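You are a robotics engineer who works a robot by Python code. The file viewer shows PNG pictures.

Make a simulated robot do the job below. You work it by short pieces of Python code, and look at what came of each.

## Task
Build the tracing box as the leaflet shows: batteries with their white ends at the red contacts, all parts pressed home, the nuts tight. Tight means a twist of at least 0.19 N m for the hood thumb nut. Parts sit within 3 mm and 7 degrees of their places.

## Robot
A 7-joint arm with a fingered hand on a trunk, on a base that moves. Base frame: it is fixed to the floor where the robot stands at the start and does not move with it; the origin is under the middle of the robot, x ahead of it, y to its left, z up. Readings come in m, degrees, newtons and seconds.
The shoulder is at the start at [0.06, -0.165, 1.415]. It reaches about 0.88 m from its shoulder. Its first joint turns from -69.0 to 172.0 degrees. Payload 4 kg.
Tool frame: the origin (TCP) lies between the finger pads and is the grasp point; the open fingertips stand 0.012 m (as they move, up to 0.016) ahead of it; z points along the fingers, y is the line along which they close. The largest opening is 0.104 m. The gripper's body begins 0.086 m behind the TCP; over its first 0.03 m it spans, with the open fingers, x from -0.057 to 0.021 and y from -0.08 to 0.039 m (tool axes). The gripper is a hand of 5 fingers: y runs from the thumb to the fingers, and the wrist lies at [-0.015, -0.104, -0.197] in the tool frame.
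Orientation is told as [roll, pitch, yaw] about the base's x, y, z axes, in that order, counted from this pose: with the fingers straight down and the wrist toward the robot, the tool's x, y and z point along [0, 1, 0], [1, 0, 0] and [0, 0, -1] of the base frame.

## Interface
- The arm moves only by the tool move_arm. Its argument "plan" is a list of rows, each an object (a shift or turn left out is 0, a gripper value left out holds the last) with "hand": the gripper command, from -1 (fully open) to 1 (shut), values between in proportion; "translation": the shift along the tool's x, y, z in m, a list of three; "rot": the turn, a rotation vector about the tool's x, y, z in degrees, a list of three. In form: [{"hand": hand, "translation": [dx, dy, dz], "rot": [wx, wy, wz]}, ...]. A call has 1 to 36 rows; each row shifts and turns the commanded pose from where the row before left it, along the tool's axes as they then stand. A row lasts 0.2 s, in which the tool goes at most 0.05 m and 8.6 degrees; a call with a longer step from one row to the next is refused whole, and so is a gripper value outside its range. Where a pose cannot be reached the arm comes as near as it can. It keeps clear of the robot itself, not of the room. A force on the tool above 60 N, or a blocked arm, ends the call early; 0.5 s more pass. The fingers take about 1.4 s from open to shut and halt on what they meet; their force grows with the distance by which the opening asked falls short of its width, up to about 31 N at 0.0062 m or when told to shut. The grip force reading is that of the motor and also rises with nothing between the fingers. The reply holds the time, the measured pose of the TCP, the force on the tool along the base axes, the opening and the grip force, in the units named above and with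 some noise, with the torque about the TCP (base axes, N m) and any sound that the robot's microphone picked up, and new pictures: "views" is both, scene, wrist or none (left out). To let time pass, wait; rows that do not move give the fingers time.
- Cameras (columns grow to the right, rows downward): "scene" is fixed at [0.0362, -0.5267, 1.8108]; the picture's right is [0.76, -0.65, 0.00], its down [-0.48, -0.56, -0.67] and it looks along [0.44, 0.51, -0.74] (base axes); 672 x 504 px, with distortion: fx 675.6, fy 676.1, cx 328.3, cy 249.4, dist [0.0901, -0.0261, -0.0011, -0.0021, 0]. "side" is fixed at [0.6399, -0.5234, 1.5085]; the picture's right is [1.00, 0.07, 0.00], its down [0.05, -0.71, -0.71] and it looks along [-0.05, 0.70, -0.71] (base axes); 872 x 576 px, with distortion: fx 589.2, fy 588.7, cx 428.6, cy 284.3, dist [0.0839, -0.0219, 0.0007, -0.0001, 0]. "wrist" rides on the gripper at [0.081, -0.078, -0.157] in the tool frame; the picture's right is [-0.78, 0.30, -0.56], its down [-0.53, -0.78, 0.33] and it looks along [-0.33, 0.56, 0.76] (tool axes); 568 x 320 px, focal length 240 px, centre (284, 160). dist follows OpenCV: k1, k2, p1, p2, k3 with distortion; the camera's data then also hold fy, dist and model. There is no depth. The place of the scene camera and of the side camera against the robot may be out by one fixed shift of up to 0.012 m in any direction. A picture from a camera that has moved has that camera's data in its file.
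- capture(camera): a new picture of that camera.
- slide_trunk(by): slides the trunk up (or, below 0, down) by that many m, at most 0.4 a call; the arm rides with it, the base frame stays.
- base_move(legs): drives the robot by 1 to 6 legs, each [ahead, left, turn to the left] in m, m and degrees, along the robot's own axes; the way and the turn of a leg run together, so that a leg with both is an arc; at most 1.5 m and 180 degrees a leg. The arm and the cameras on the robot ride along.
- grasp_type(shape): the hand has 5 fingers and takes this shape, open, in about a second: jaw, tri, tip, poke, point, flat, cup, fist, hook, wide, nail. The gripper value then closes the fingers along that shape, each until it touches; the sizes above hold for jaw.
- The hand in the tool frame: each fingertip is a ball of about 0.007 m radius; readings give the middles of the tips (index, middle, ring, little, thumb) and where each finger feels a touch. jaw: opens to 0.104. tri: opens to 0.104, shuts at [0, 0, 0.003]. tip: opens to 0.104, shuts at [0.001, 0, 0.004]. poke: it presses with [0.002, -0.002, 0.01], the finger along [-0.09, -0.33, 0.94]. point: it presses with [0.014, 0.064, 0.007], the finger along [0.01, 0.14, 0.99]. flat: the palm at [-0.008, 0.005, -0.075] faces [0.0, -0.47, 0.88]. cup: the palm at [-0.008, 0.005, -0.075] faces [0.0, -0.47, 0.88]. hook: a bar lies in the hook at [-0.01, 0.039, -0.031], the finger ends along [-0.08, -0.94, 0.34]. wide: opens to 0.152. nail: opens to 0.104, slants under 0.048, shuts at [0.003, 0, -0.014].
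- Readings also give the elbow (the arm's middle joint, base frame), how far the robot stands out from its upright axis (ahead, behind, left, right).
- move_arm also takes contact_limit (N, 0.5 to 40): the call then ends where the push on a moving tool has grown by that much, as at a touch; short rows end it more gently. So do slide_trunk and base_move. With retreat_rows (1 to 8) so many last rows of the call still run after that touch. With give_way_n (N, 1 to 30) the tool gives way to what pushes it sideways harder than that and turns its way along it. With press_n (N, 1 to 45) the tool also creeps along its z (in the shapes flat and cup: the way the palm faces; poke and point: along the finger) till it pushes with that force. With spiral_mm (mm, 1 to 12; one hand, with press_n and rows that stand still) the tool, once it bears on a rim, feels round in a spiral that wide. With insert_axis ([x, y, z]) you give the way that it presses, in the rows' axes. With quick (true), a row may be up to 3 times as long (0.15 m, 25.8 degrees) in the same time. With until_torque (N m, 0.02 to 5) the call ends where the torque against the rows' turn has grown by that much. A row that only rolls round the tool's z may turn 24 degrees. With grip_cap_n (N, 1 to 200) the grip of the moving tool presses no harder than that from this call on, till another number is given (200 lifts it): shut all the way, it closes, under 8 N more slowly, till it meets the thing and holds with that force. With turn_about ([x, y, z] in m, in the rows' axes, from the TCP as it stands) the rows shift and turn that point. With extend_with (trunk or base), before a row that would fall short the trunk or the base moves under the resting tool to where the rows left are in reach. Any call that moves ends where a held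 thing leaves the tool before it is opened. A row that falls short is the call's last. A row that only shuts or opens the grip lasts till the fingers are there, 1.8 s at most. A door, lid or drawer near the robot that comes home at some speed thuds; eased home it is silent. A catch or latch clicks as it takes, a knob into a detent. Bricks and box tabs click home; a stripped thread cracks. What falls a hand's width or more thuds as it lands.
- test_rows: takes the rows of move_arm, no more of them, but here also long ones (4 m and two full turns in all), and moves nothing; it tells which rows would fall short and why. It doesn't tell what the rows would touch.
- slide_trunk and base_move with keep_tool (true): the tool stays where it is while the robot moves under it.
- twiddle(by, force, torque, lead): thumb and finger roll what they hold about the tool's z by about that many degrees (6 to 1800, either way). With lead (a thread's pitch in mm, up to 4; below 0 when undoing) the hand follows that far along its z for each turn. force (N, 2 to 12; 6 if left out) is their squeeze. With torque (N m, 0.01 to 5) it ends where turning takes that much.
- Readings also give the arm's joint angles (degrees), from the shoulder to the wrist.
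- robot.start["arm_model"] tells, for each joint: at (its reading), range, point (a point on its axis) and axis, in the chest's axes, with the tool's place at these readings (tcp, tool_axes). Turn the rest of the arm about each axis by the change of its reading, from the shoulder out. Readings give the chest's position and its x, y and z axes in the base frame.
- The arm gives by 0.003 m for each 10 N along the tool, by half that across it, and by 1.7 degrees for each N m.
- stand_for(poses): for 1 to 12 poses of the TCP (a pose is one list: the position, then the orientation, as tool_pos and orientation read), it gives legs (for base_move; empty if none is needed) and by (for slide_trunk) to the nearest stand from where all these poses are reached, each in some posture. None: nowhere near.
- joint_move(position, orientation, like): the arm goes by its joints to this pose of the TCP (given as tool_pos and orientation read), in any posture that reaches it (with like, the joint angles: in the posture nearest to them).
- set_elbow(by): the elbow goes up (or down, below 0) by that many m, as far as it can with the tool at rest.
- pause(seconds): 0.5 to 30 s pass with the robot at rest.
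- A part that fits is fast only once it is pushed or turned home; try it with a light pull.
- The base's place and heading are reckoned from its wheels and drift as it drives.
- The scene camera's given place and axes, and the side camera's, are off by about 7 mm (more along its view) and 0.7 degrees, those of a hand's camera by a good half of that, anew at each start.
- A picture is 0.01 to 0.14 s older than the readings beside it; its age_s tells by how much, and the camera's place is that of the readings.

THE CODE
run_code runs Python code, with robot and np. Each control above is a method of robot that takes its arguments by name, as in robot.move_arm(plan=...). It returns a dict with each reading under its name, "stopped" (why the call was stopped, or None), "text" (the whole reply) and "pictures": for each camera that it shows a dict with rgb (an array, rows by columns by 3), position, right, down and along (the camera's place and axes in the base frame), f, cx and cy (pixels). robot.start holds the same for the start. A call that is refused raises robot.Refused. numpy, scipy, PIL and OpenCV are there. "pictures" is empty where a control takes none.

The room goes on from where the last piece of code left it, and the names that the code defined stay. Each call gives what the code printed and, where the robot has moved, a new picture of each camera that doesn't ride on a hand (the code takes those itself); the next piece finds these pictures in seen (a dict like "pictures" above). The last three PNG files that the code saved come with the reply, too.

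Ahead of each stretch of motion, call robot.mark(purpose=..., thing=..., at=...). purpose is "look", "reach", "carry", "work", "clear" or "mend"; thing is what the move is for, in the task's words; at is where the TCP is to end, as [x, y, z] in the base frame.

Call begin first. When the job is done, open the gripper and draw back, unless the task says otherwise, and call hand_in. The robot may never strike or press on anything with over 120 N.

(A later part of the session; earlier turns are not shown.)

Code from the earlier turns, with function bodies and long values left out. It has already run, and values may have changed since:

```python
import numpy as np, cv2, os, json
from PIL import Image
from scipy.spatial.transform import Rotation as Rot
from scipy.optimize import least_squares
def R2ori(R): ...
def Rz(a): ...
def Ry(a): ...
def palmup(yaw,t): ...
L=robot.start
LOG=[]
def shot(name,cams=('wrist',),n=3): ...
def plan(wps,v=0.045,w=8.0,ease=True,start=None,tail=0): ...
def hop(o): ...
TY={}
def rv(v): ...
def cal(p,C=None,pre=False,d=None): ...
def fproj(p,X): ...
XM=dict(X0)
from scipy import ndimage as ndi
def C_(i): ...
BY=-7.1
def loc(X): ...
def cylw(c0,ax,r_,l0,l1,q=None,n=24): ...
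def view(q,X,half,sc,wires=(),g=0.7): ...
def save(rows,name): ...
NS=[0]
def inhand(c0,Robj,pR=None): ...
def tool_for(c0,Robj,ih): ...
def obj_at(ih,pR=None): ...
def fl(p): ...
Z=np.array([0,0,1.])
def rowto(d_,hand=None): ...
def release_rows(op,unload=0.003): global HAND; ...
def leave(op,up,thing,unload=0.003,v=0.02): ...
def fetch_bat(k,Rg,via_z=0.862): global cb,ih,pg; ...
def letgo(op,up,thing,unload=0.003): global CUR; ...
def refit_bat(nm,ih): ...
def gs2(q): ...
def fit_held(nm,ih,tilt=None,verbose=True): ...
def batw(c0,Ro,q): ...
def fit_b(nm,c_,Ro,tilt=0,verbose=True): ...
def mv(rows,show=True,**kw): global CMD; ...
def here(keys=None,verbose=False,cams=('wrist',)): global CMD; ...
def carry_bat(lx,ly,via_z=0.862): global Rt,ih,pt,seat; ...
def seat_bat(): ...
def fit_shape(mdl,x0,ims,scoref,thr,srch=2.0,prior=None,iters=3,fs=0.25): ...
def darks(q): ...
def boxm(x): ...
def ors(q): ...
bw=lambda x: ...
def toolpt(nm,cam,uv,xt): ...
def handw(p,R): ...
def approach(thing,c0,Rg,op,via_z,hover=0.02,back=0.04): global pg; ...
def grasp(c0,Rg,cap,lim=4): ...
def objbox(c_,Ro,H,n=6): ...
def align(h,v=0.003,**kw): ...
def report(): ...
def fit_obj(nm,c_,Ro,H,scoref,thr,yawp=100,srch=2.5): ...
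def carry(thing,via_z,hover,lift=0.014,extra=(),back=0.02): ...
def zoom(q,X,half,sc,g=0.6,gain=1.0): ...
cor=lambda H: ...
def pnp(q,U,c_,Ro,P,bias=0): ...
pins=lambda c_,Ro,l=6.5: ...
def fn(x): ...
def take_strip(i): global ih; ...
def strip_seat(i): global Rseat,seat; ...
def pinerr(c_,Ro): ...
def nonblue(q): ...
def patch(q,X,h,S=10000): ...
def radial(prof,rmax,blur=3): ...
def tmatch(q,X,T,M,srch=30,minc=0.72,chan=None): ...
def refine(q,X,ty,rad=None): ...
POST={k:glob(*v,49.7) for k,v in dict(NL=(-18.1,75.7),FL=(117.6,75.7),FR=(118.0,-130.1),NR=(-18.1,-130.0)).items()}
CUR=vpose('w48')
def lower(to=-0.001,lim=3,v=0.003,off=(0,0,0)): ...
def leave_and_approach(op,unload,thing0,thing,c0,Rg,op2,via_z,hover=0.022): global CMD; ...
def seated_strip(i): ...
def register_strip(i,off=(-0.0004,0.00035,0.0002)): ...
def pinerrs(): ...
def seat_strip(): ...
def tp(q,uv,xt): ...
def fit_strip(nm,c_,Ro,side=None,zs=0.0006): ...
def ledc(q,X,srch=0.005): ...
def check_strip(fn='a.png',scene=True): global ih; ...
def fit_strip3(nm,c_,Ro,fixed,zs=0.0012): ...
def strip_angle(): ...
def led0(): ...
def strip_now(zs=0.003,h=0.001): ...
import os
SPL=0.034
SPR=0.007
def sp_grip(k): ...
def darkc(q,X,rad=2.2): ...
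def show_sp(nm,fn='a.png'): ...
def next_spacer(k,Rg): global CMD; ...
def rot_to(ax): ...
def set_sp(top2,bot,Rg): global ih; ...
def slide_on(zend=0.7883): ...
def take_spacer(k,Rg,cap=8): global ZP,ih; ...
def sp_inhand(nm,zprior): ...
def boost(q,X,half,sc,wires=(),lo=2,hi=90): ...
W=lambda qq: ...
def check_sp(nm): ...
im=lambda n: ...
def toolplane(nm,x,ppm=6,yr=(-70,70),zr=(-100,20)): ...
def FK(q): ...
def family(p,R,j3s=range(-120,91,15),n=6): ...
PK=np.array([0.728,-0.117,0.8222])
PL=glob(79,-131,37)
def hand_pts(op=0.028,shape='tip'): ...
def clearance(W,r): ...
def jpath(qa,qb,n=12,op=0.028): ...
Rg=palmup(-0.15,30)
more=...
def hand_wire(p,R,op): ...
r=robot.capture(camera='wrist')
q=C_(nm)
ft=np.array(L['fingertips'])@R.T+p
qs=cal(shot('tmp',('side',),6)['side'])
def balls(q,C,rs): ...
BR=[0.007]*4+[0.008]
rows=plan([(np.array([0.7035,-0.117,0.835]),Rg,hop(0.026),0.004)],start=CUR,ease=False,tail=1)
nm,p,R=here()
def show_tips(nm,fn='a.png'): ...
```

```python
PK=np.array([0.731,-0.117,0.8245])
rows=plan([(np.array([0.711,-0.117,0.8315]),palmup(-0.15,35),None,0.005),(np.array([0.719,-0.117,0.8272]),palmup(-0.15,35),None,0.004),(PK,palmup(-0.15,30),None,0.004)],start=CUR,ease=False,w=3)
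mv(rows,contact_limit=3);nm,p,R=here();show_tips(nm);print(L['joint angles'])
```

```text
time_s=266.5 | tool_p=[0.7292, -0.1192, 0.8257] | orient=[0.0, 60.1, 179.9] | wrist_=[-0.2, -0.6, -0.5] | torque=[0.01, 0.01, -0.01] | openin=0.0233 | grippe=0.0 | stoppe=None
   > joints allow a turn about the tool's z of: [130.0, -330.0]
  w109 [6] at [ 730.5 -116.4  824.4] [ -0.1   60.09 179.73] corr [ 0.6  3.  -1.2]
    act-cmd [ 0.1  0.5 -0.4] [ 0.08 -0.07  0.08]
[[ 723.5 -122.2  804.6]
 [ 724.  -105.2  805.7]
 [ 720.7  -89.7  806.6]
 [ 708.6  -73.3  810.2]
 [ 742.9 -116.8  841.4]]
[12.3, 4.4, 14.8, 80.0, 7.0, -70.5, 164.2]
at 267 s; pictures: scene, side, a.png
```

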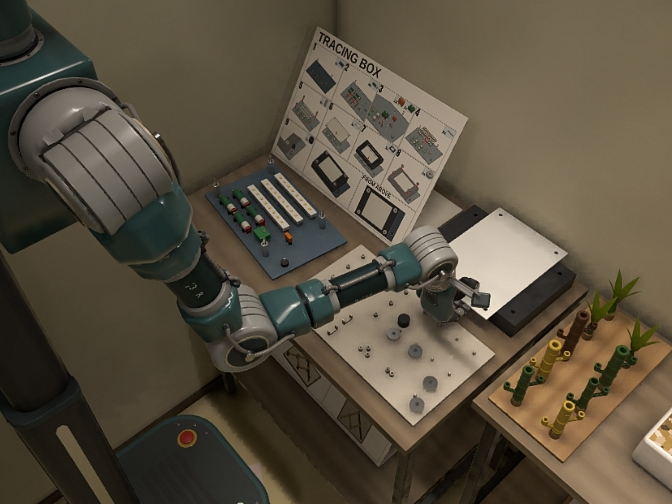

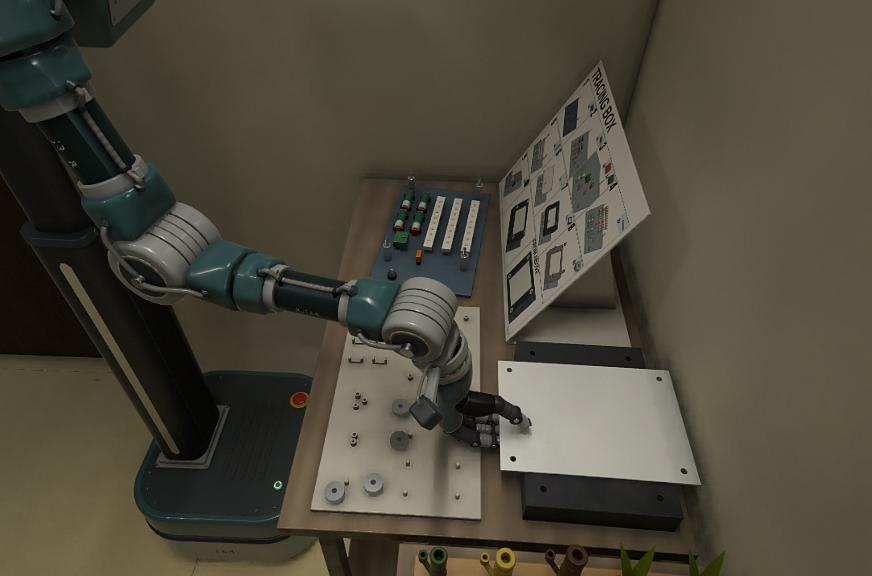

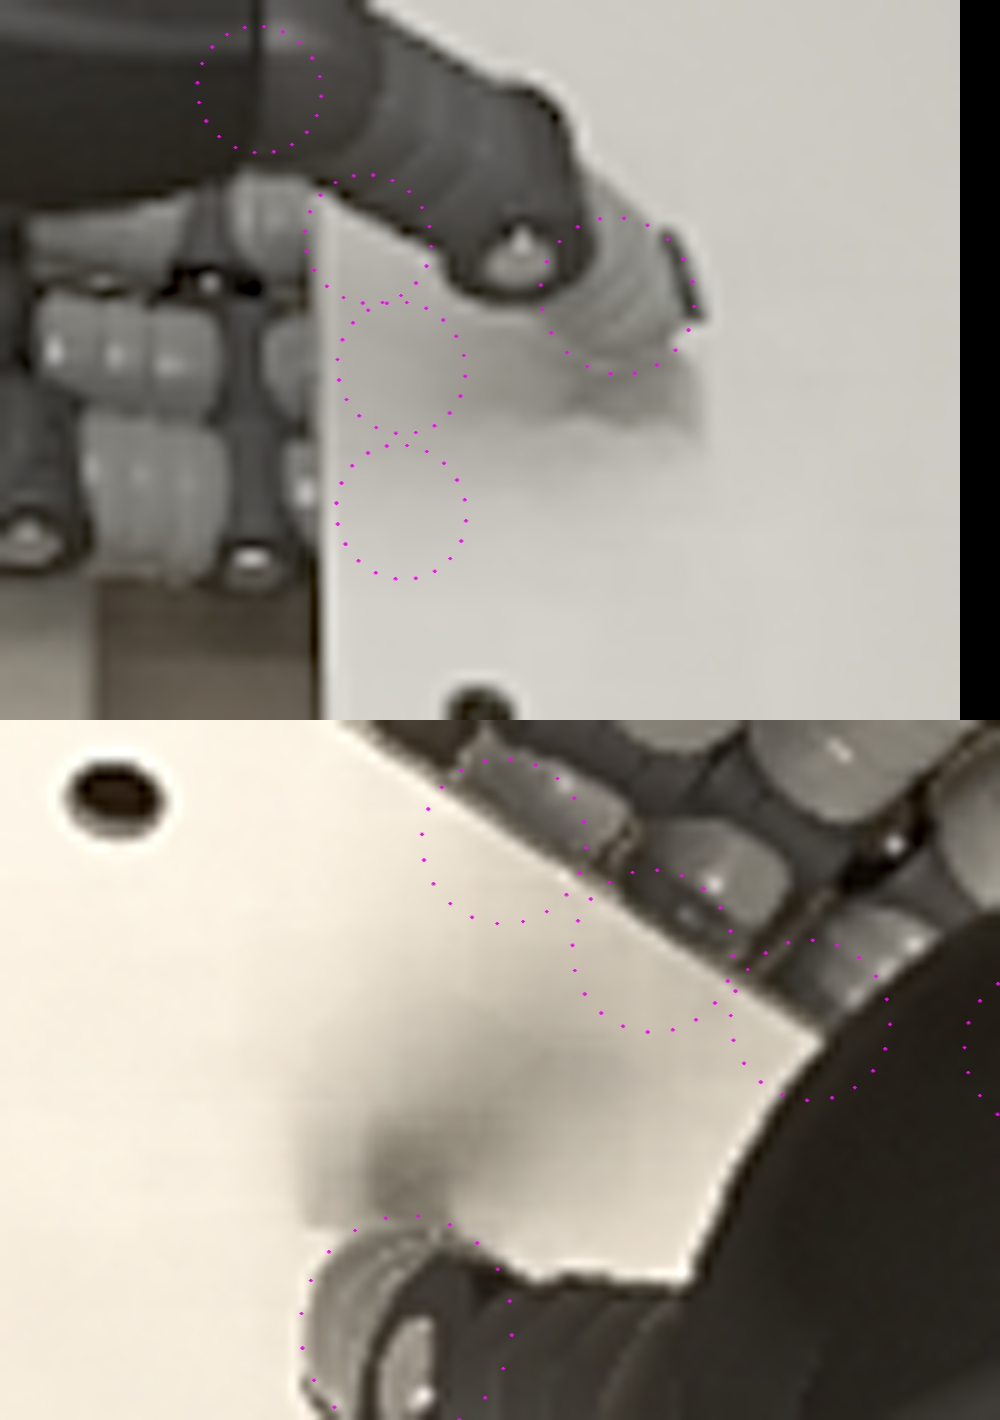

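```python
DC0=np.mean([XM[k] for k in ('dNL','dNR','dFL','dFR')],0);DY0=np.degrees(np.arctan2(*((XM['dFL']+XM['dFR']-XM['dNL']-XM['dNR'])[[1,0]])));print(DC0,DY0)
DH=np.array([[sx*0.10275,sy*0.06785,0] for sx,sy in ((-1,1),(-1,-1),(1,1),(1,-1))])
DX,DYY=0.11875,0.08385
def rect_wire(c_,Ro,hx,hy,z=0,n=25):
    t=np.linspace(-1,1,n);P=[np.c_[t*hx,t*0+s*hy,t*0+z] for s in (-1,1)]+[np.c_[t*0+s*hx,t*hy,t*0+z] for s in (-1,1)]
    return np.vstack(P)@Ro.T+c_
def dwire(c_,Ro): return np.vstack([rect_wire(c_,Ro,DX,DYY)]+[cylw(c_+Ro@h,Ro[:,2],0.0037,0,0,None,10) for h in DH])
def grad_edges(q,P,Nn,srch=3.0,thr=4,pol=1):
    """P: 3D points, Nn: 3D outward normals. strongest inside->outside step along the image normal"""
    A=np.asarray(q['rgb'],np.float32);H_,W_=A.shape[:2];Lg=np.log(A.mean(2)+20)
    u=fproj(q,P);T=fproj(q,P+Nn[1]*0.002)-u;T/=np.linalg.norm(T,axis=1)[:,None];n=np.c_[T[:,1],-T[:,0]];o=fproj(q,P+Nn[0]*0.002)-u;n*=np.sign((n*o).sum(1))[:,None]
    s=np.arange(-srch-1,srch+1.01,0.125);out=[]
    for i in range(len(P)):
        if not(4<u[i,0]<W_-5 and 4<u[i,1]<H_-5) or (P[i]-q['position'])@q['along']<0.03: continue
        g=np.mean([ndi.map_coordinates(Lg,(u[i]+T[i]*k+np.outer(s,n[i]))[:,::-1].T,order=3,mode='nearest',prefilter=False) for k in (-1,0,1)],0)
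        d=-pol*np.gradient(g,s)*100
        if pol==0: d=np.abs(np.gradient(g,s)*100)
        d[:8]=d[-8:]=-1e3;j=d.argmax()
        if d[j]>thr and 8<j<len(s)-9: out.append((i,u[i]+n[i]*s[j],n[i],d[j]))
    return out
def fit_rect(c_,Ro,cams,hx,hy,holes=None,srch=(4,2,1.5),pol=1,sig=None,prior=(0.01,0.2),thick=0.003,verbose=True,extra=None):
    x=np.zeros(6);po=lambda x:(c_+x[:3],rv(x[3:])@Ro);t=np.linspace(-0.94,0.94,30)
    E=[(np.c_[t*hx,t*0+s*hy,t*0],np.array([0,s,0.]),np.array([1.,0,0])) for s in (-1,1)]+[(np.c_[t*0+s*hx,t*hy,t*0],np.array([s,0,0.]),np.array([0,1.,0])) for s in (-1,1)]
    for sr in srch:
        c2,R2=po(x);ob=[]
        for q in cams:
            for P,n,tg in E:
                facing=(q['position']-(c2+R2@P[15]))@(R2@n)>0
                Pl=P-[0,0,thick] if facing and thick and thick<0.01 else P
                g=grad_edges(q,Pl@R2.T+c2,(R2@n,R2@tg),sr,pol=pol)
                if len(g)>3: ob.append((q,Pl[[a[0] for a in g]],np.array([a[1] for a in g]),np.array([a[2] for a in g]),2.0 if facing else 1.0))
        def fn(x):
            c2,R2=po(x);return np.r_[np.concatenate([((fproj(q,P@R2.T+c2)-U)*N).sum(1)/(0.35*w) for q,P,U,N,w in ob]),x[:3]/prior[0],x[3:]/prior[1],extra(c2,R2) if extra else []]
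        r_=least_squares(fn,x,x_scale=0.001,loss='cauchy',f_scale=1.0);x=r_.x
    if verbose:
        i=0;s_=''
        for q,P,U,N,w in ob: f=r_.fun[i:i+len(P)]*0.35*w;i+=len(P);s_+=f" {q['cam'][:2]}({np.sign(np.round(P[:,0].std(),5)==0)*np.sign(P[0,0]):+.0f},{(np.round(P[:,1].std(),5)==0)*np.sign(P[0,1]):+.0f}):{(np.abs(f)<0.5).sum()}/{np.median(f):+.2f}" if False else f" {q['cam'][:2]}{'x' if P[:,0].std()<1e-6 else 'y'}{'+' if P[0,0 if P[:,0].std()<1e-6 else 1]>0 else '-'}:{(np.abs(f)<0.5).sum()}/{np.median(f):+.2f}"
        print('  fit',np.round(x[:3]*1000,2),np.round(np.degrees(x[3:]),2),s_)
    return po(x)
def ypr(R): return np.round(Rot.from_matrix(R).as_euler('xyz',degrees=True),2)
def fixed(n=5):
    o=shot('tmp',('side','scene'),n);return cal(o['side']),cal(o['scene'])
qs,qc=fixed();cD,RD=fit_rect(DC0,Rz(DY0),[qs,qc,C_(nm)],DX,DYY);print(cD,ypr(RD));DB=(cD-DC0,RD@Rz(DY0).T)
for k in ('dNL','dNR','dFL','dFR'): TY.pop(k,None)
r=mv([{'hand':1.0}],grip_cap_n=10);nm,p,R=here();print(L['fingertips'])
qs,qc=fixed();cD,RD=fit_rect(cD,RD,[qs,qc,C_(nm)],DX,DYY);print(cD,ypr(RD));ih=inhand(cD,RD)
def show_d(nm,qs,qc,c_,Ro,fn='a.png'):
    W=[dwire(c_,Ro),np.array(list(POST.values()))]
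    save([[view(C_(nm),c_,(284,160),2,W,g=0.9)],[view(qs,c_,(110,80),3,W,g=0.8),view(qc,c_,(90,80),3,W,g=0.8)]],fn)
show_d(nm,qs,qc,cD,RD)
```

```text
[ 0.8318 -0.0878  0.8221] -0.09596772006261747
  fit [0.09 0.33 0.4 ] [-0.3   0.24 -0.02]  siy-:14/+0.50 siy+:29/+0.12 six-:24/+0.13 six+:30/+0.13 scy-:30/+0.13 scy+:20/-0.00 scx-:13/+0.01 scx+:30/-0.12 wry-:29/-0.13 wry+:17/-0.01 wrx-:7/+1.01 wrx+:7/+0.12
[ 0.8319 -0.0875  0.8225] [-0.31  0.24 -0.12]
time_s=267.8 | tool_p=[0.7294, -0.119, 0.8259] | orient=[0.2, 60.3, -180.1] | wrist_=[0.0, -0.9, -0.1] | torque=[-0.04, -0.08, 0.03] | openin=0.0 | grippe=10.3 | stoppe=None
   > mean force: [0.04, 0.02, -0.23]
   > touch: [[0.0061, 0.0033, -0.0007], [-0.0111, 0.0021, 0.0014], [-0.028, 0.0034, -0.0016], -, [-0.0002, -0.0041, 0.0063]]
   > joints allow a turn about the tool's z of: [130.0, -330.0]
  w110 [4] at [ 730.7 -116.3  824.7] [  0.07  60.23 179.82] corr [ 0.6  2.9 -1.1]
    act-cmd [ 0.2  0.6 -0.2] [ 0.   -0.21  0.03]
[[0.0066, 0.0076, 0.004], [-0.0112, 0.0075, 0.005], [-0.0272, 0.0088, 0.0006], [-0.0419, 0.0163, -0.012], [-0.0006, -0.0083, 0.0029]]
  fit [ 3.06 -0.44  1.85] [0.07 1.13 0.1 ]  siy-:9/+0.62 siy+:30/+0.13 six-:24/+0.16 six+:30/+0.11 scy-:30/+0.13 scy+:22/-0.11 scx-:10/-0.10 scx+:30/-0.01 wry-:29/-0.26 wry+:17/+0.00 wrx-:7/+0.06 wrx+:7/+0.11
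[ 0.835  -0.0879  0.8244] [-0.24  1.37 -0.02]
at 268 s; pictures: scene, side, a.png
```

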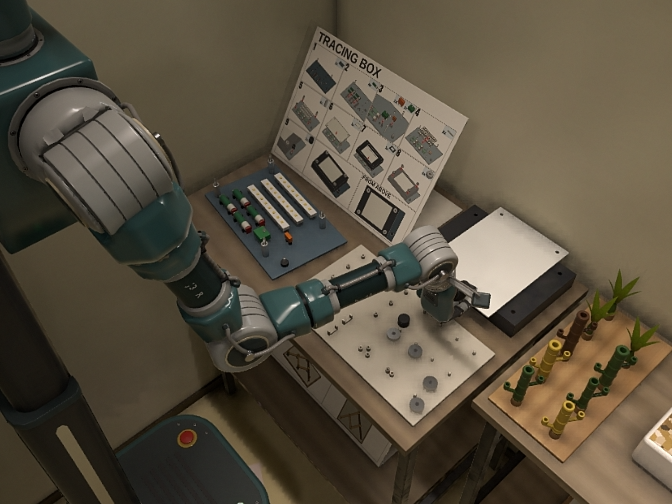

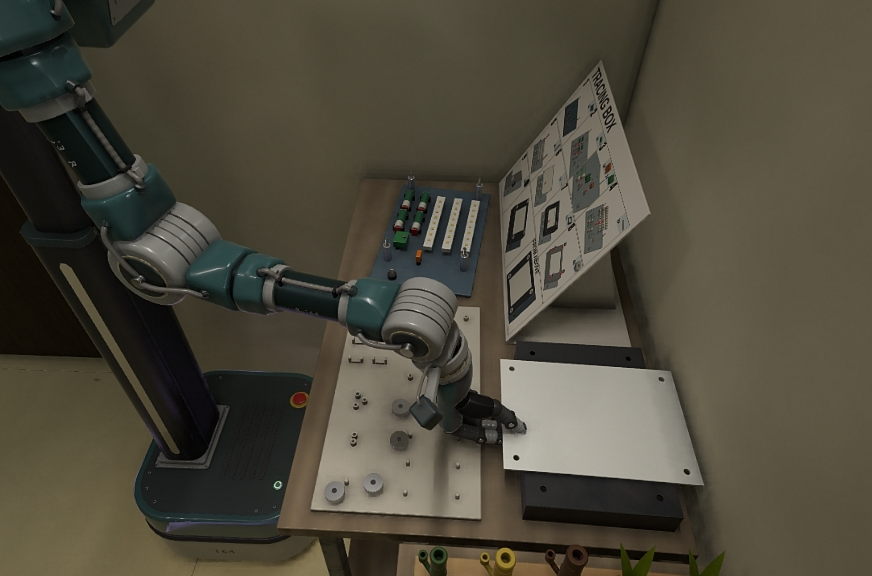

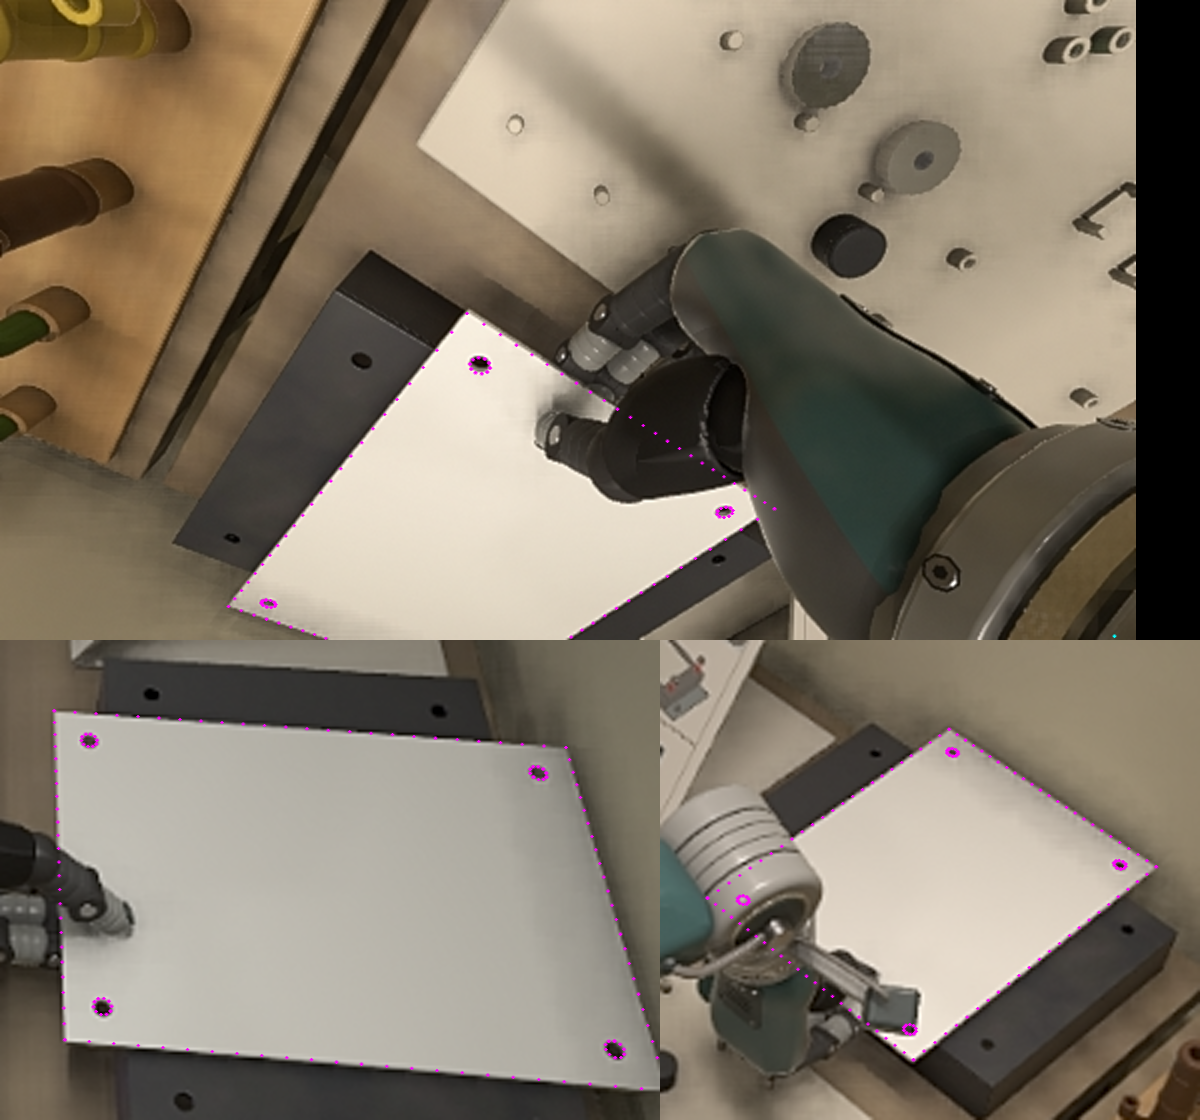

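```python
robot.mark(purpose='carry',thing='diffuser plate',at=fl(PL))
p,R=CUR
rows=plan([(np.array([0.722,-0.1165,0.836]),palmup(0,16),None,0.006),(np.array([0.712,-0.1165,0.846]),palmup(0,6),None,0.006)],start=CUR,ease=False,w=4)
mv(rows,grip_cap_n=14)
mv(plan([(np.array([0.700,-0.1165,0.866]),palmup(0,-3),None,0.006)],start=(np.array([0.712,-0.1165,0.846]),palmup(0,6)),ease=False,w=3,tail=2),grip_cap_n=200);print(L['fingertips'],L['joint angles'])
nm,p,R=here()
def plate_now(pitches=None,fn='a.png',cams=None):
    global ih,cD,RD,qs,qc
    nm=f'w{NS[0]}';qs,qc=fixed();c0,R0_=obj_at(ih);p,R=CUR;best=None
    Q=[qs,qc,C_(nm)] if cams is None else [{'s':qs,'c':qc,'w':C_(nm)}[k] for k in cams]
    if pitches is not None:
        piv=p+R@[0,0,0.0035]
        for th in pitches:
            Rr=rv(R0_[:,1]*np.radians(th));c1=piv+Rr@(c0-piv);R1=Rr@R0_;sc=0
            for q in Q[:2]:
                t=np.linspace(-0.9,0.9,20)
                for P,n,tg in [(np.c_[t*DX,t*0+s*DYY,t*0],np.array([0,s,0.]),np.array([1.,0,0])) for s in (-1,1)]+[(np.c_[t*0+DX,t*DYY,t*0],np.array([1,0,0.]),np.array([0,1.,0]))]:
                    sc+=sum(min(a[3],25) for a in grad_edges(q,P@R1.T+c1,(R1@n,R1@tg),2.5))
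            if best is None or sc>best[0]: best=(sc,th,c1,R1)
        print('  best pitch',best[1]);c0,R0_=best[2:]
    cD,RD=fit_rect(c0,R0_,Q,DX,DYY);ih=inhand(cD,RD);print('  plate',np.round(cD*1000,1),ypr(RD),' tcp in plate',np.round(RD.T@(p-cD)*1000,1),'rel',ypr(RD.T@R@palmup(0,0).T))
    show_d(nm,qs,qc,cD,RD,fn)
plate_now(np.arange(24,52,1.5))
```

```text
time_s=269.5 | tool_p=[0.7141, -0.1192, 0.8462] | orient=[1.2, 83.9, -178.9] | wrist_=[-0.8, 0.1, -1.0] | torque=[-0.08, 0.05, -0.02] | openin=0.0 | grippe=14.1 | stoppe=None
   > touch: [[0.0069, 0.0006, 0.0041], [-0.0114, 0.0011, 0.0051], [-0.027, 0.0013, 0.0005], -, [0.0003, -0.0034, 0.0019]]
   > joints allow a turn about the tool's z of: [140.0, -50.0]
time_s=271.4 | tool_p=[0.6999, -0.1199, 0.8671] | orient=[-178.8, 87.3, 1.3] | wrist_=[0.1, 0.4, -1.6] | torque=[-0.03, 0.17, 0.02] | openin=0.0 | grippe=30.5 | stoppe=None
   > mean force: [0.06, 0.34, -1.48]
   > touch: [[0.006, 0.0012, 0.0031], [-0.0098, 0.0009, 0.0049], [-0.0272, -0.0012, 0.0014], -, [0.0006, -0.003, 0.0017]]
   > joints allow a turn about the tool's z of: [130.0, -40.0]
[[0.0057, 0.0051, 0.003], [-0.0096, 0.0045, 0.0038], [-0.027, 0.0044, -0.0009], [-0.0425, 0.0146, -0.0137], [0.0011, -0.0066, 0.0029]] [-6.2, 3.4, 16.3, 90.8, 29.2, -33.5, 150.3]
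  w111 [2] at [ 700.2 -118.5  867.3] [-175.06   87.39    4.89] corr [-0.2  1.4  0.1]
    act-cmd [ 0.2 -1.3  1. ] [ 0.23  0.19 -0.02]
  best pitch 42.0
  fit [-0.82 -2.7   0.78] [ 1.32 -0.57 -2.01]  siy-:10/+0.64 siy+:26/+0.25 six-:16/+0.40 six+:30/-0.00 scy-:30/+0.25 scy+:30/-0.01 scx-:27/-0.12 scx+:30/+0.00 wry-:16/-0.49 wry+:25/-0.11 wrx-:15/+0.13 wrx+:30/-0.07
  plate [802.9 -92.7 852.8] [ 1.28 10.45 -1.73]  tcp in plate [-102.8  -28.9   -3.6] rel [ -1.4  -13.     2.01]
at 271 s; pictures: scene, side, a.png
```

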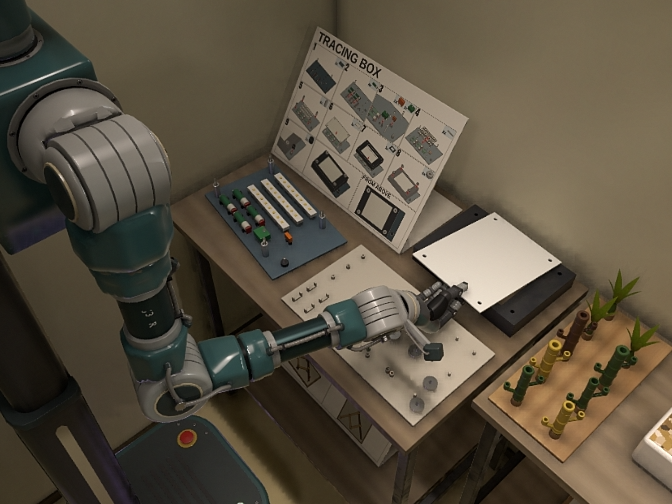

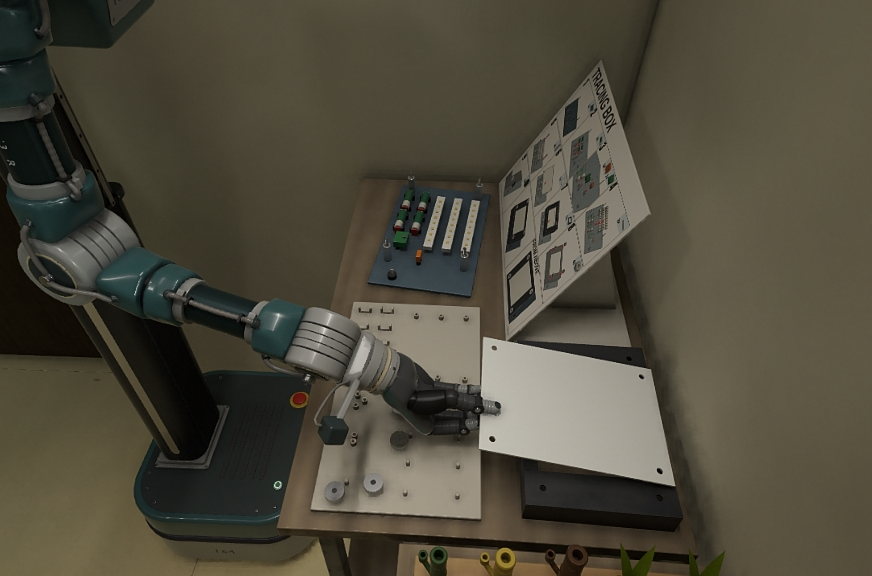

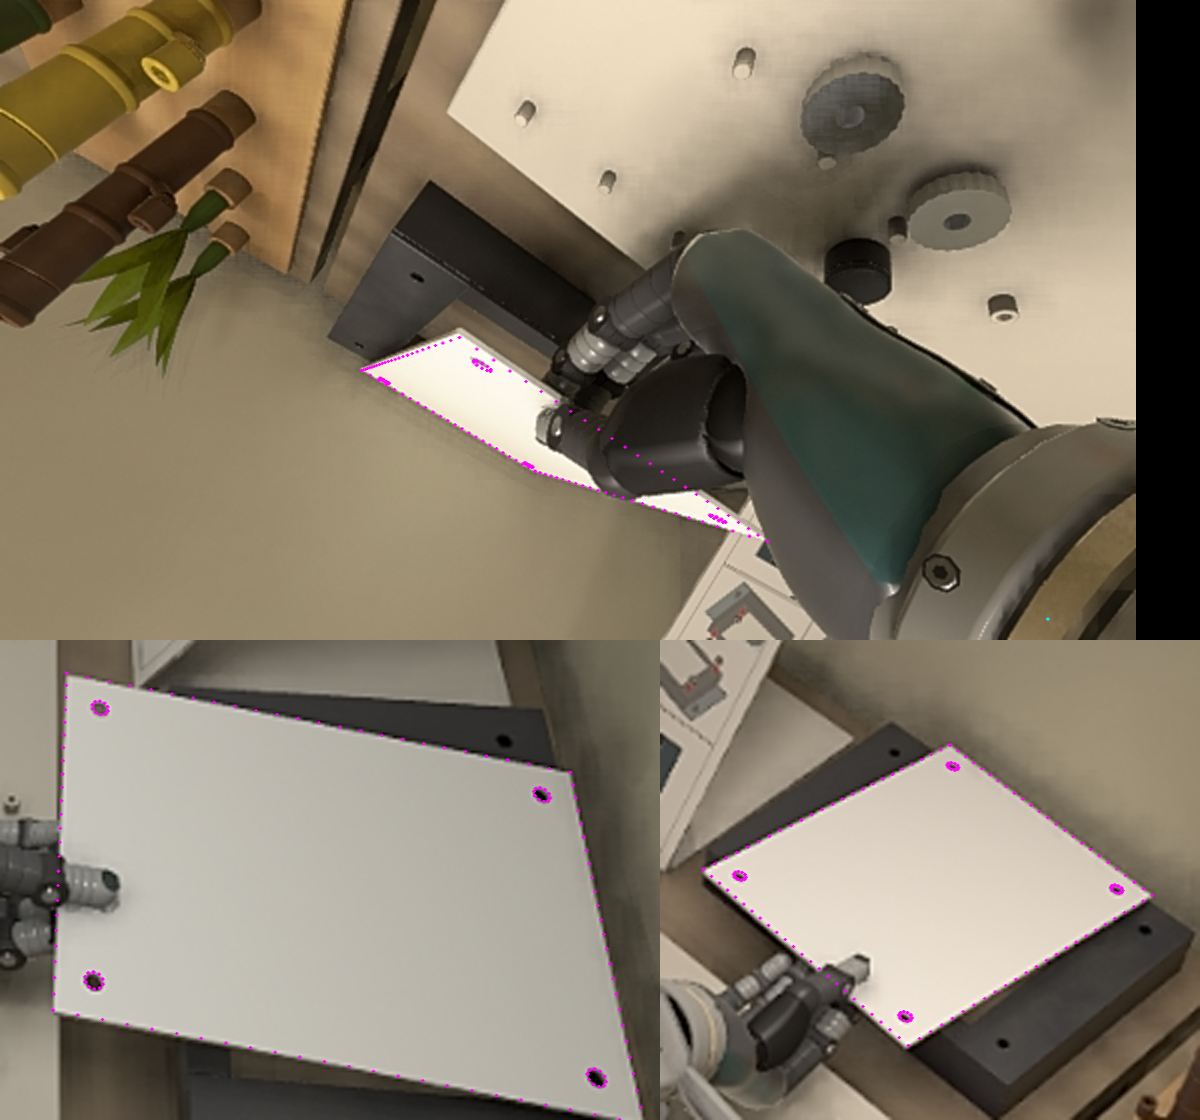

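```python
PC=np.mean(list(POST.values()),0)+[-0.0002,0.0002,0];print(PC,loc(PC))
def dpose(theta,h):
    """plate pose with far holes' underside h above the post tips, far end lower by theta"""
    Ro=Rz(90+BY)@Ry(theta);far=PC+Rz(90+BY)@[0.10285,0,0]+Z*h
    return far-Ro@[0.10275,0,-0.003],Ro
cT,RT=dpose(3.5,0.012);pT,RtT=tool_for(cT,RT,ih);print(pT,loc(pT),R2ori(RtT))
Rrel=palmup(83,0).T@RtT
def RR(yaw): return Rz(yaw-84.9)@RtT
p,R=CUR
wps=[(np.array([0.675,-0.118,0.888]),RR(1),None,0.012),(np.array([0.60,-0.11,0.897]),RR(9),None,0.024),(np.array([0.548,-0.04,0.897]),RR(42),None,0.028),(np.array([0.582,0.115,0.893]),RR(74),None,0.03),(pT+[-0.004,-0.025,0.018],RR(84),None,0.025),(pT,RtT,None,0.012)]
rows=plan(wps,start=CUR,w=5.5,tail=2);print(len(rows))
def trace(rows,pR=None):
    p,R=pR or CUR;out=[]
    for x in rows: p=p+R@np.array(x.get('translation',[0,0,0]),float);R=R@rv(np.radians(x.get('rot',[0,0,0])));out.append((p,R))
    return out
HP,HR=hand_pts(0.0)
for p_,R_ in trace(rows)[::2]:
    c_,Ro=obj_at(ih,(p_,R_));Wd=rect_wire(c_,Ro,DX,DYY,-0.003);Wh=HP@R_.T+p_
    print(np.round(p_*1000).astype(int),'plate',clearance(Wd,np.zeros(len(Wd))),'hand',clearance(Wh,HR),'cam',np.round(Wh[15],2))
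print(robot.test_rows(plan=rows)['text'])
```

```text
[0.6066 0.329  0.838 ] [ 49.6268 -27.0013  49.7   ]
[0.6227 0.2238 0.8619] [  78.5332 -129.3846   73.6898] [172.4349  80.4108  77.2183]
27
[ 696 -118  871] plate [508  35  68 835] hand [557 246 150 827] cam [ 0.53 -0.2   0.94]
[ 677 -118  886] plate [508  53  67 871] hand [557 264 162 834] cam [ 0.51 -0.2   0.94]
[ 633 -113  893] plate [490  96  47 880] hand [567 308 189 840] cam [ 0.47 -0.21  0.95]
[ 595 -103  897] plate [455 131  12 884] hand [560 346 213 844] cam [ 0.45 -0.22  0.95]
[577 -79 897] plate [397 150  23 884] hand [541 363 217 844] cam [ 0.45 -0.22  0.95]
[560 -56 897] plate [346 177  30 884] hand [523 380 220 844] cam [ 0.47 -0.22  0.95]
[552 -24 897] plate [293 203  33 884] hand [497 389 211 844] cam [ 0.49 -0.2   0.95]
[563  30 895] plate [228 216  44 882] hand [450 377 183 842] cam [ 0.54 -0.15  0.95]
[575  83 894] plate [172 236  60 881] hand [402 343 166 841] cam [ 0.58 -0.1   0.95]
[590 133 890] plate [127 250  70 877] hand [355 300 148 837] cam [ 0.63 -0.05  0.94]
[610 178 883] plate [ 87 249  66 870] hand [311 263 120 830] cam [0.66 0.   0.94]
[620 209 872] plate [ 59 249  60 859] hand [280 243  85 820] cam [0.68 0.03 0.93]
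[623 224 862] plate [ 46 248  55 849] hand [266 239  76 809] cam [0.69 0.05 0.91]
[623 224 862] plate [ 46 248  55 849] hand [266 239  76 809] cam [0.69 0.05 0.91]
every row is in reach
fingertips at the last pose, as now bent (base frame): [[0.629, 0.226, 0.856], [0.613, 0.229, 0.855], [0.596, 0.225, 0.854], [0.58, 0.216, 0.842], [0.624, 0.225, 0.867]]
at 271 s; pictures: scene, side
```

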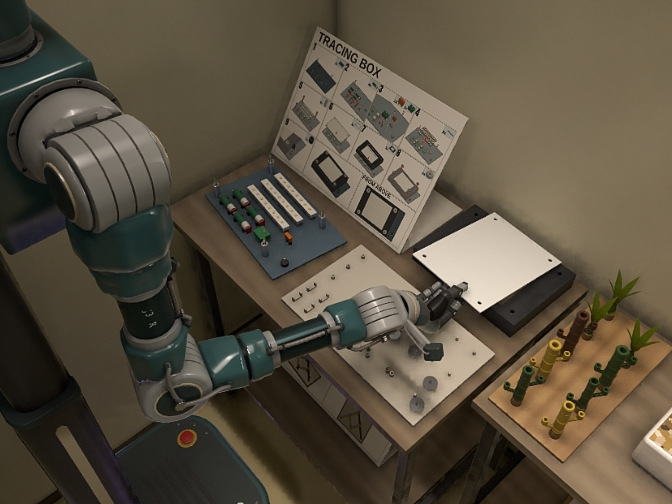

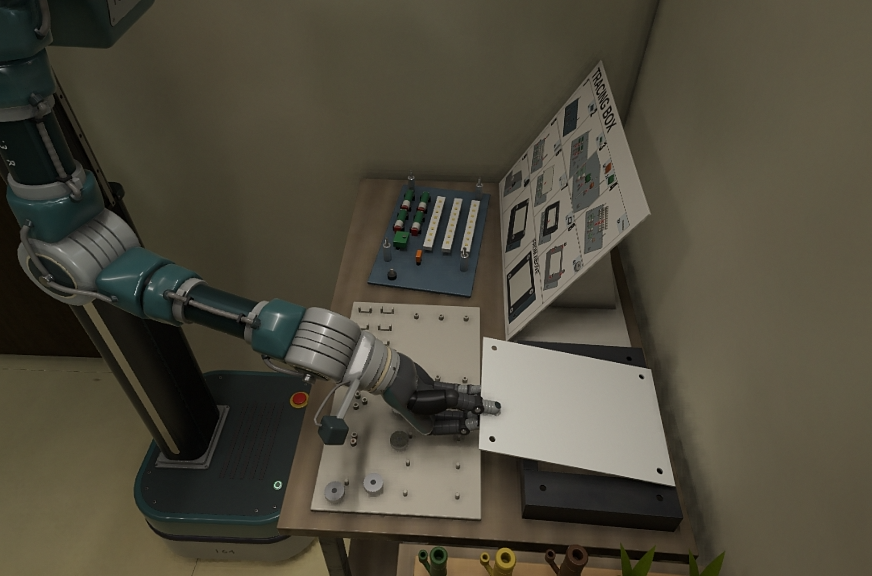

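```python
cT,RT=dpose(3.5,0.022);pT,RtT=tool_for(cT,RT,ih)
wps=[(np.array([0.675,-0.118,0.888]),RR(1),None,0.012),(np.array([0.575,-0.113,0.897]),RR(6),None,0.026),(np.array([0.528,-0.045,0.897]),RR(42),None,0.028),(np.array([0.578,0.115,0.893]),RR(74),None,0.03),(pT+[-0.006,-0.025,0.012],RR(84),None,0.025),(pT,RtT,None,0.012)]
rows=plan(wps,start=CUR,w=5.5,tail=2)
cl=[clearance(rect_wire(*obj_at(ih,x),DX,DYY,-0.003),np.zeros(100)) for x in trace(rows)];print(np.min(cl,0),len(rows))
t=robot.test_rows(plan=rows)['text'];print(t)
assert 'every row' in t and np.min(cl,0)[2]>25
mv(rows);print(L['joint angles'],L['fingertips'],L['chest position']);nm,p,R=here()
plate_now(np.arange(-3,9,1.0))
```

```text
[ 46  35  28 835] 29
every row is in reach
fingertips at the last pose, as now bent (base frame): [[0.629, 0.226, 0.866], [0.613, 0.229, 0.865], [0.596, 0.225, 0.864], [0.58, 0.216, 0.852], [0.624, 0.225, 0.877]]
time_s=277.7 | tool_p=[0.6225, 0.223, 0.8715] | orient=[168.8, 80.7, 73.7] | wrist_=[0.5, -0.9, 0.5] | torque=[-0.14, -0.01, 0.02] | openin=0.0 | grippe=30.7 | stoppe=None
   > mean force: [0.11, 0.15, -1.45]
   > touch: [[0.0066, 0.0027, 0.0038], [-0.0103, 0.0017, 0.0043], [-0.0268, -0.0003, 0.0013], -, [0.0014, -0.0031, 0.0016]]
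   > joints allow a turn about the tool's z of: [60.0, -120.0]
[12.7, 20.0, -30.5, 74.1, 89.5, -58.7, 88.7] [[0.0074, 0.0049, 0.0033], [-0.0096, 0.0045, 0.0038], [-0.027, 0.0034, -0.0005], [-0.0416, 0.0132, -0.0134], [0.0011, -0.0066, 0.0029]] [0.1505, 0.1756, 1.346]
  w112 [9] at [622.4 223.2 871.5] [168.78  80.72  73.66] corr [-0.9  0.3 -0.2]
    act-cmd [ 0.1 -1.9  2.2] [-0.22 -0.32  0.04]
  best pitch 1.0
  fit [0.96 0.98 1.26] [0.85 0.65 0.2 ]  siy-:30/+0.11 siy+:29/+0.28 six-:23/+0.35 six+:27/+0.26 scy-:29/+0.35 scy+:30/+0.01 scx-:4/+0.73 scx+:30/+0.11 wry-:18/+0.28 wry+:26/+0.01 wrx-:15/+0.03 wrx+:30/-0.28
  plate [607.4 329.7 867.3] [ 0.19  4.11 83.17]  tcp in plate [-104.   -27.6   -3.2] rel [ -2.16 -13.21   1.94]
at 278 s; pictures: scene, side, a.png
```

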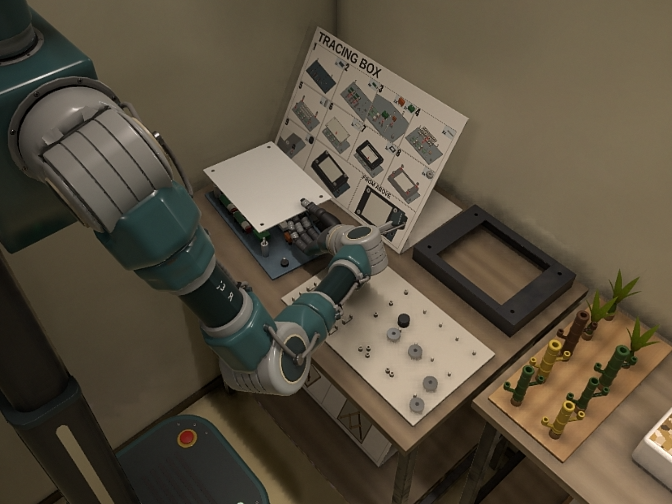

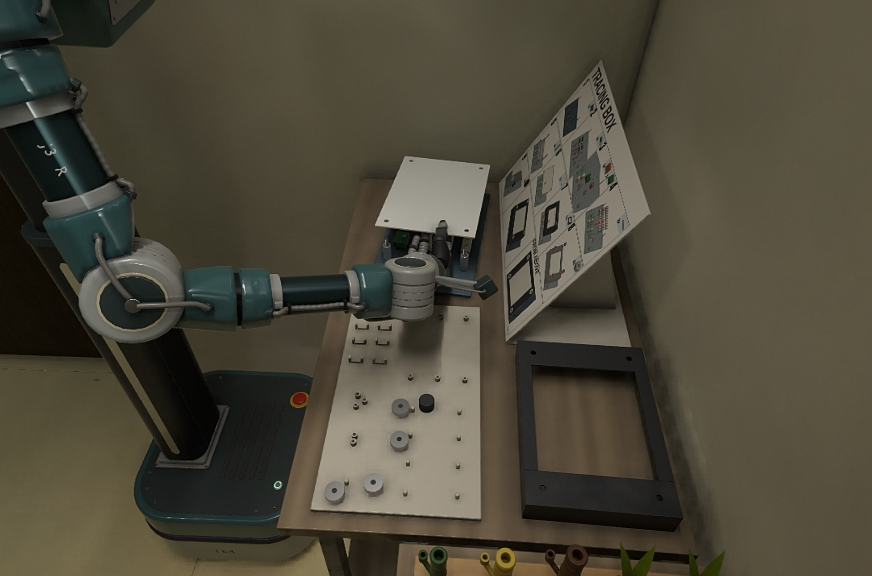

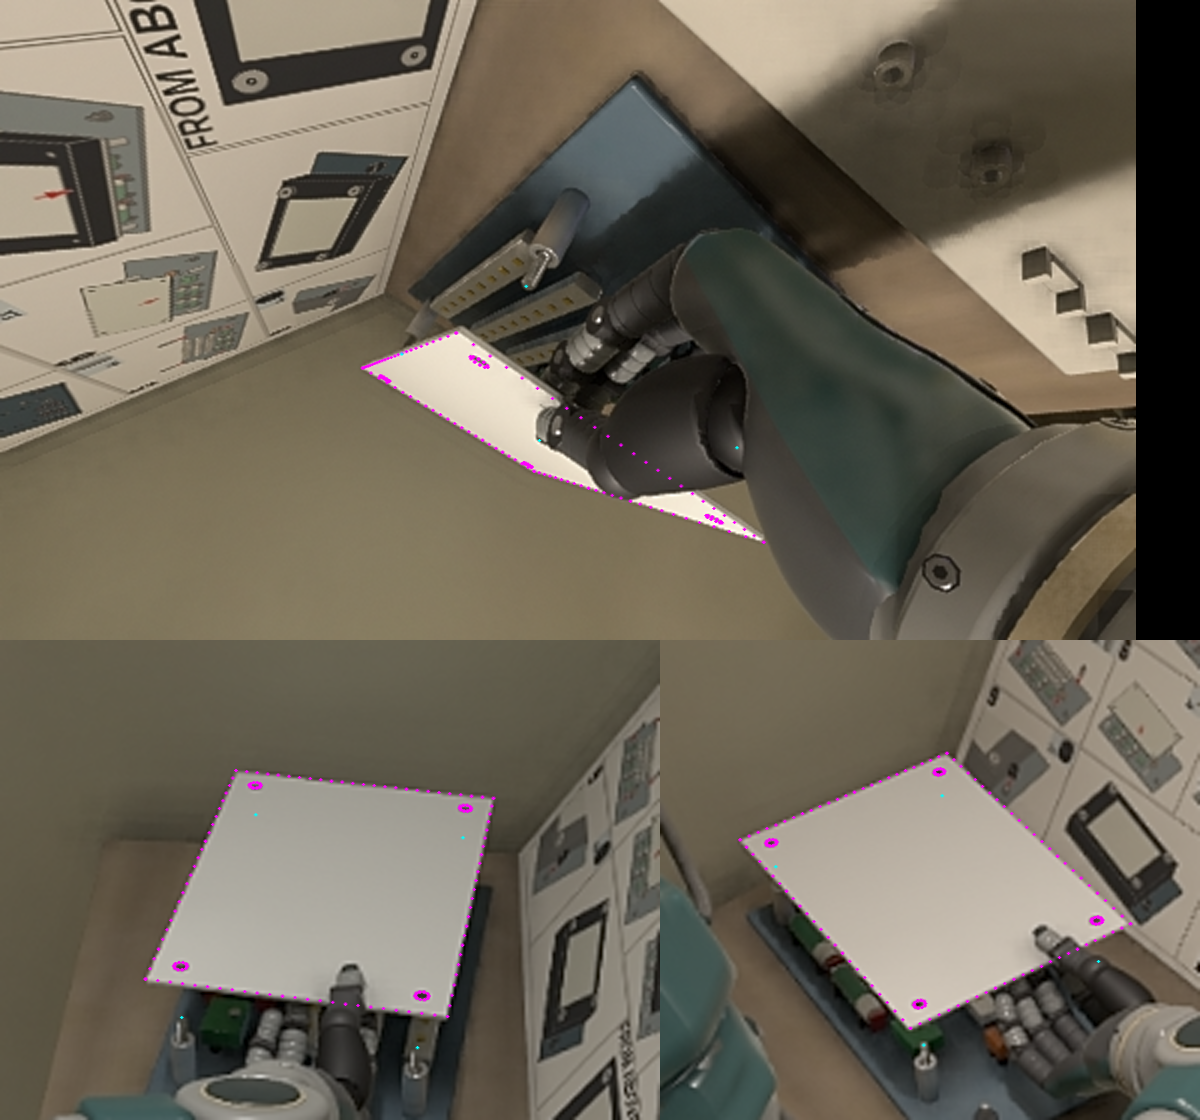

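```python
fs=sorted(os.listdir('pics'))
import json
def plist(cam): return sorted([int(f.split('_')[0]) for f in fs if f.endswith(cam+'.png')])
def load(i,cam): return np.asarray(Image.open(f'pics/{i}_{cam}.png').convert('RGB'),np.float32)
print(open(f"pics/{plist('side')[-1]}_side.json").read()[:400])
for cam,q in (('side',qs),('scene',qc)):
    ids=plist(cam)[-70:];u,v=fproj(q,PC)[0].astype(int)
    print(cam,[(i,int(load(i,cam)[v-25:v+25,u-40:u+40].mean())) for i in ids[::2]])
```

```text
{"position": [0.6399, -0.5234, 1.5085], "right": [0.9978, 0.0667, 0.0], "down": [0.0473, -0.7072, -0.7055], "along": [-0.047, 0.7039, -0.7087], "f": 589.2, "cx": 428.6, "cy": 284.3, "fy": 588.7, "dist": [0.0839, -0.0219, 0.0007, -0.0001, 0], "model": "radial", "age_s": 0.111}
side [(1059, 56), (1061, 56), (1063, 56), (1074, 57), (1076, 57), (1078, 57), (1080, 57), (1082, 57), (1085, 57), (1092, 61), (1098, 61), (1100, 61), (1102, 61), (1105, 61), (1107, 61), (1109, 61), (1114, 61), (1116, 61), (1118, 61), (1120, 61), (1125, 61), (1127, 61), (1129, 61), (1131, 61), (1133, 61), (1135, 61), (1145, 61), (1147, 61), (1154, 61), (1160, 61), (1162, 61), (1169, 61), (1176, 150), (1178, 150), (1180, 150)]
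scene [(914, 74), (929, 64), (931, 64), (933, 64), (935, 64), (946, 75), (948, 75), (950, 75), (959, 75), (974, 47), (976, 47), (978, 47), (1011, 54), (1013, 54), (1015, 54), (1023, 74), (1054, 65), (1065, 72), (1067, 72), (1069, 72), (1085, 66), (1092, 73), (1120, 73), (1136, 73), (1138, 73), (1140, 73), (1150, 73), (1152, 73), (1154, 73), (1165, 73), (1167, 73), (1169, 73), (1181, 156), (1183, 156), (1185, 156)]
at 278 s; pictures: none, as the robot has not moved
```

```python
qs0=dict(qs);qs0['rgb']=np.mean([load(i,'side') for i in plist('side') if 1092<=i<=1169],0)
qc0=dict(qc);qc0['rgb']=np.mean([load(i,'scene') for i in plist('scene') if 1092<=i<=1169],0)
rows_=[]
for q in (qs0,qc0):
    r1=[]
    for k in ('NL','FL','NR','FR'):
        X=POST[k];W=[cylw(np.r_[X[:2],0.7883],Z,SPR,0,SPL,q,16),cylw(X,-Z,0.0028,0,0.0157,q,8)]
        r1.append(boost(q,X-Z*0.018,(10,16),18,W,hi=99.5))
    rows_.append(r1)
save(rows_,'a.png')
for q in (qs0,qc0):
    d_=np.array([r_[0]-fproj(q,XM[k])[0] for k in TY if k[0]=='B' for r_ in [ledc(q,XM[k],0.002)] if r_]);print(q['cam'],len(d_),np.median(d_,0),d_.std(0))
```

```text
side 21 [-0.0407  0.1966] [0.1974 0.0659]
scene 24 [0.143  0.1819] [0.1423 0.1137]
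at 278 s; pictures: a.png
```

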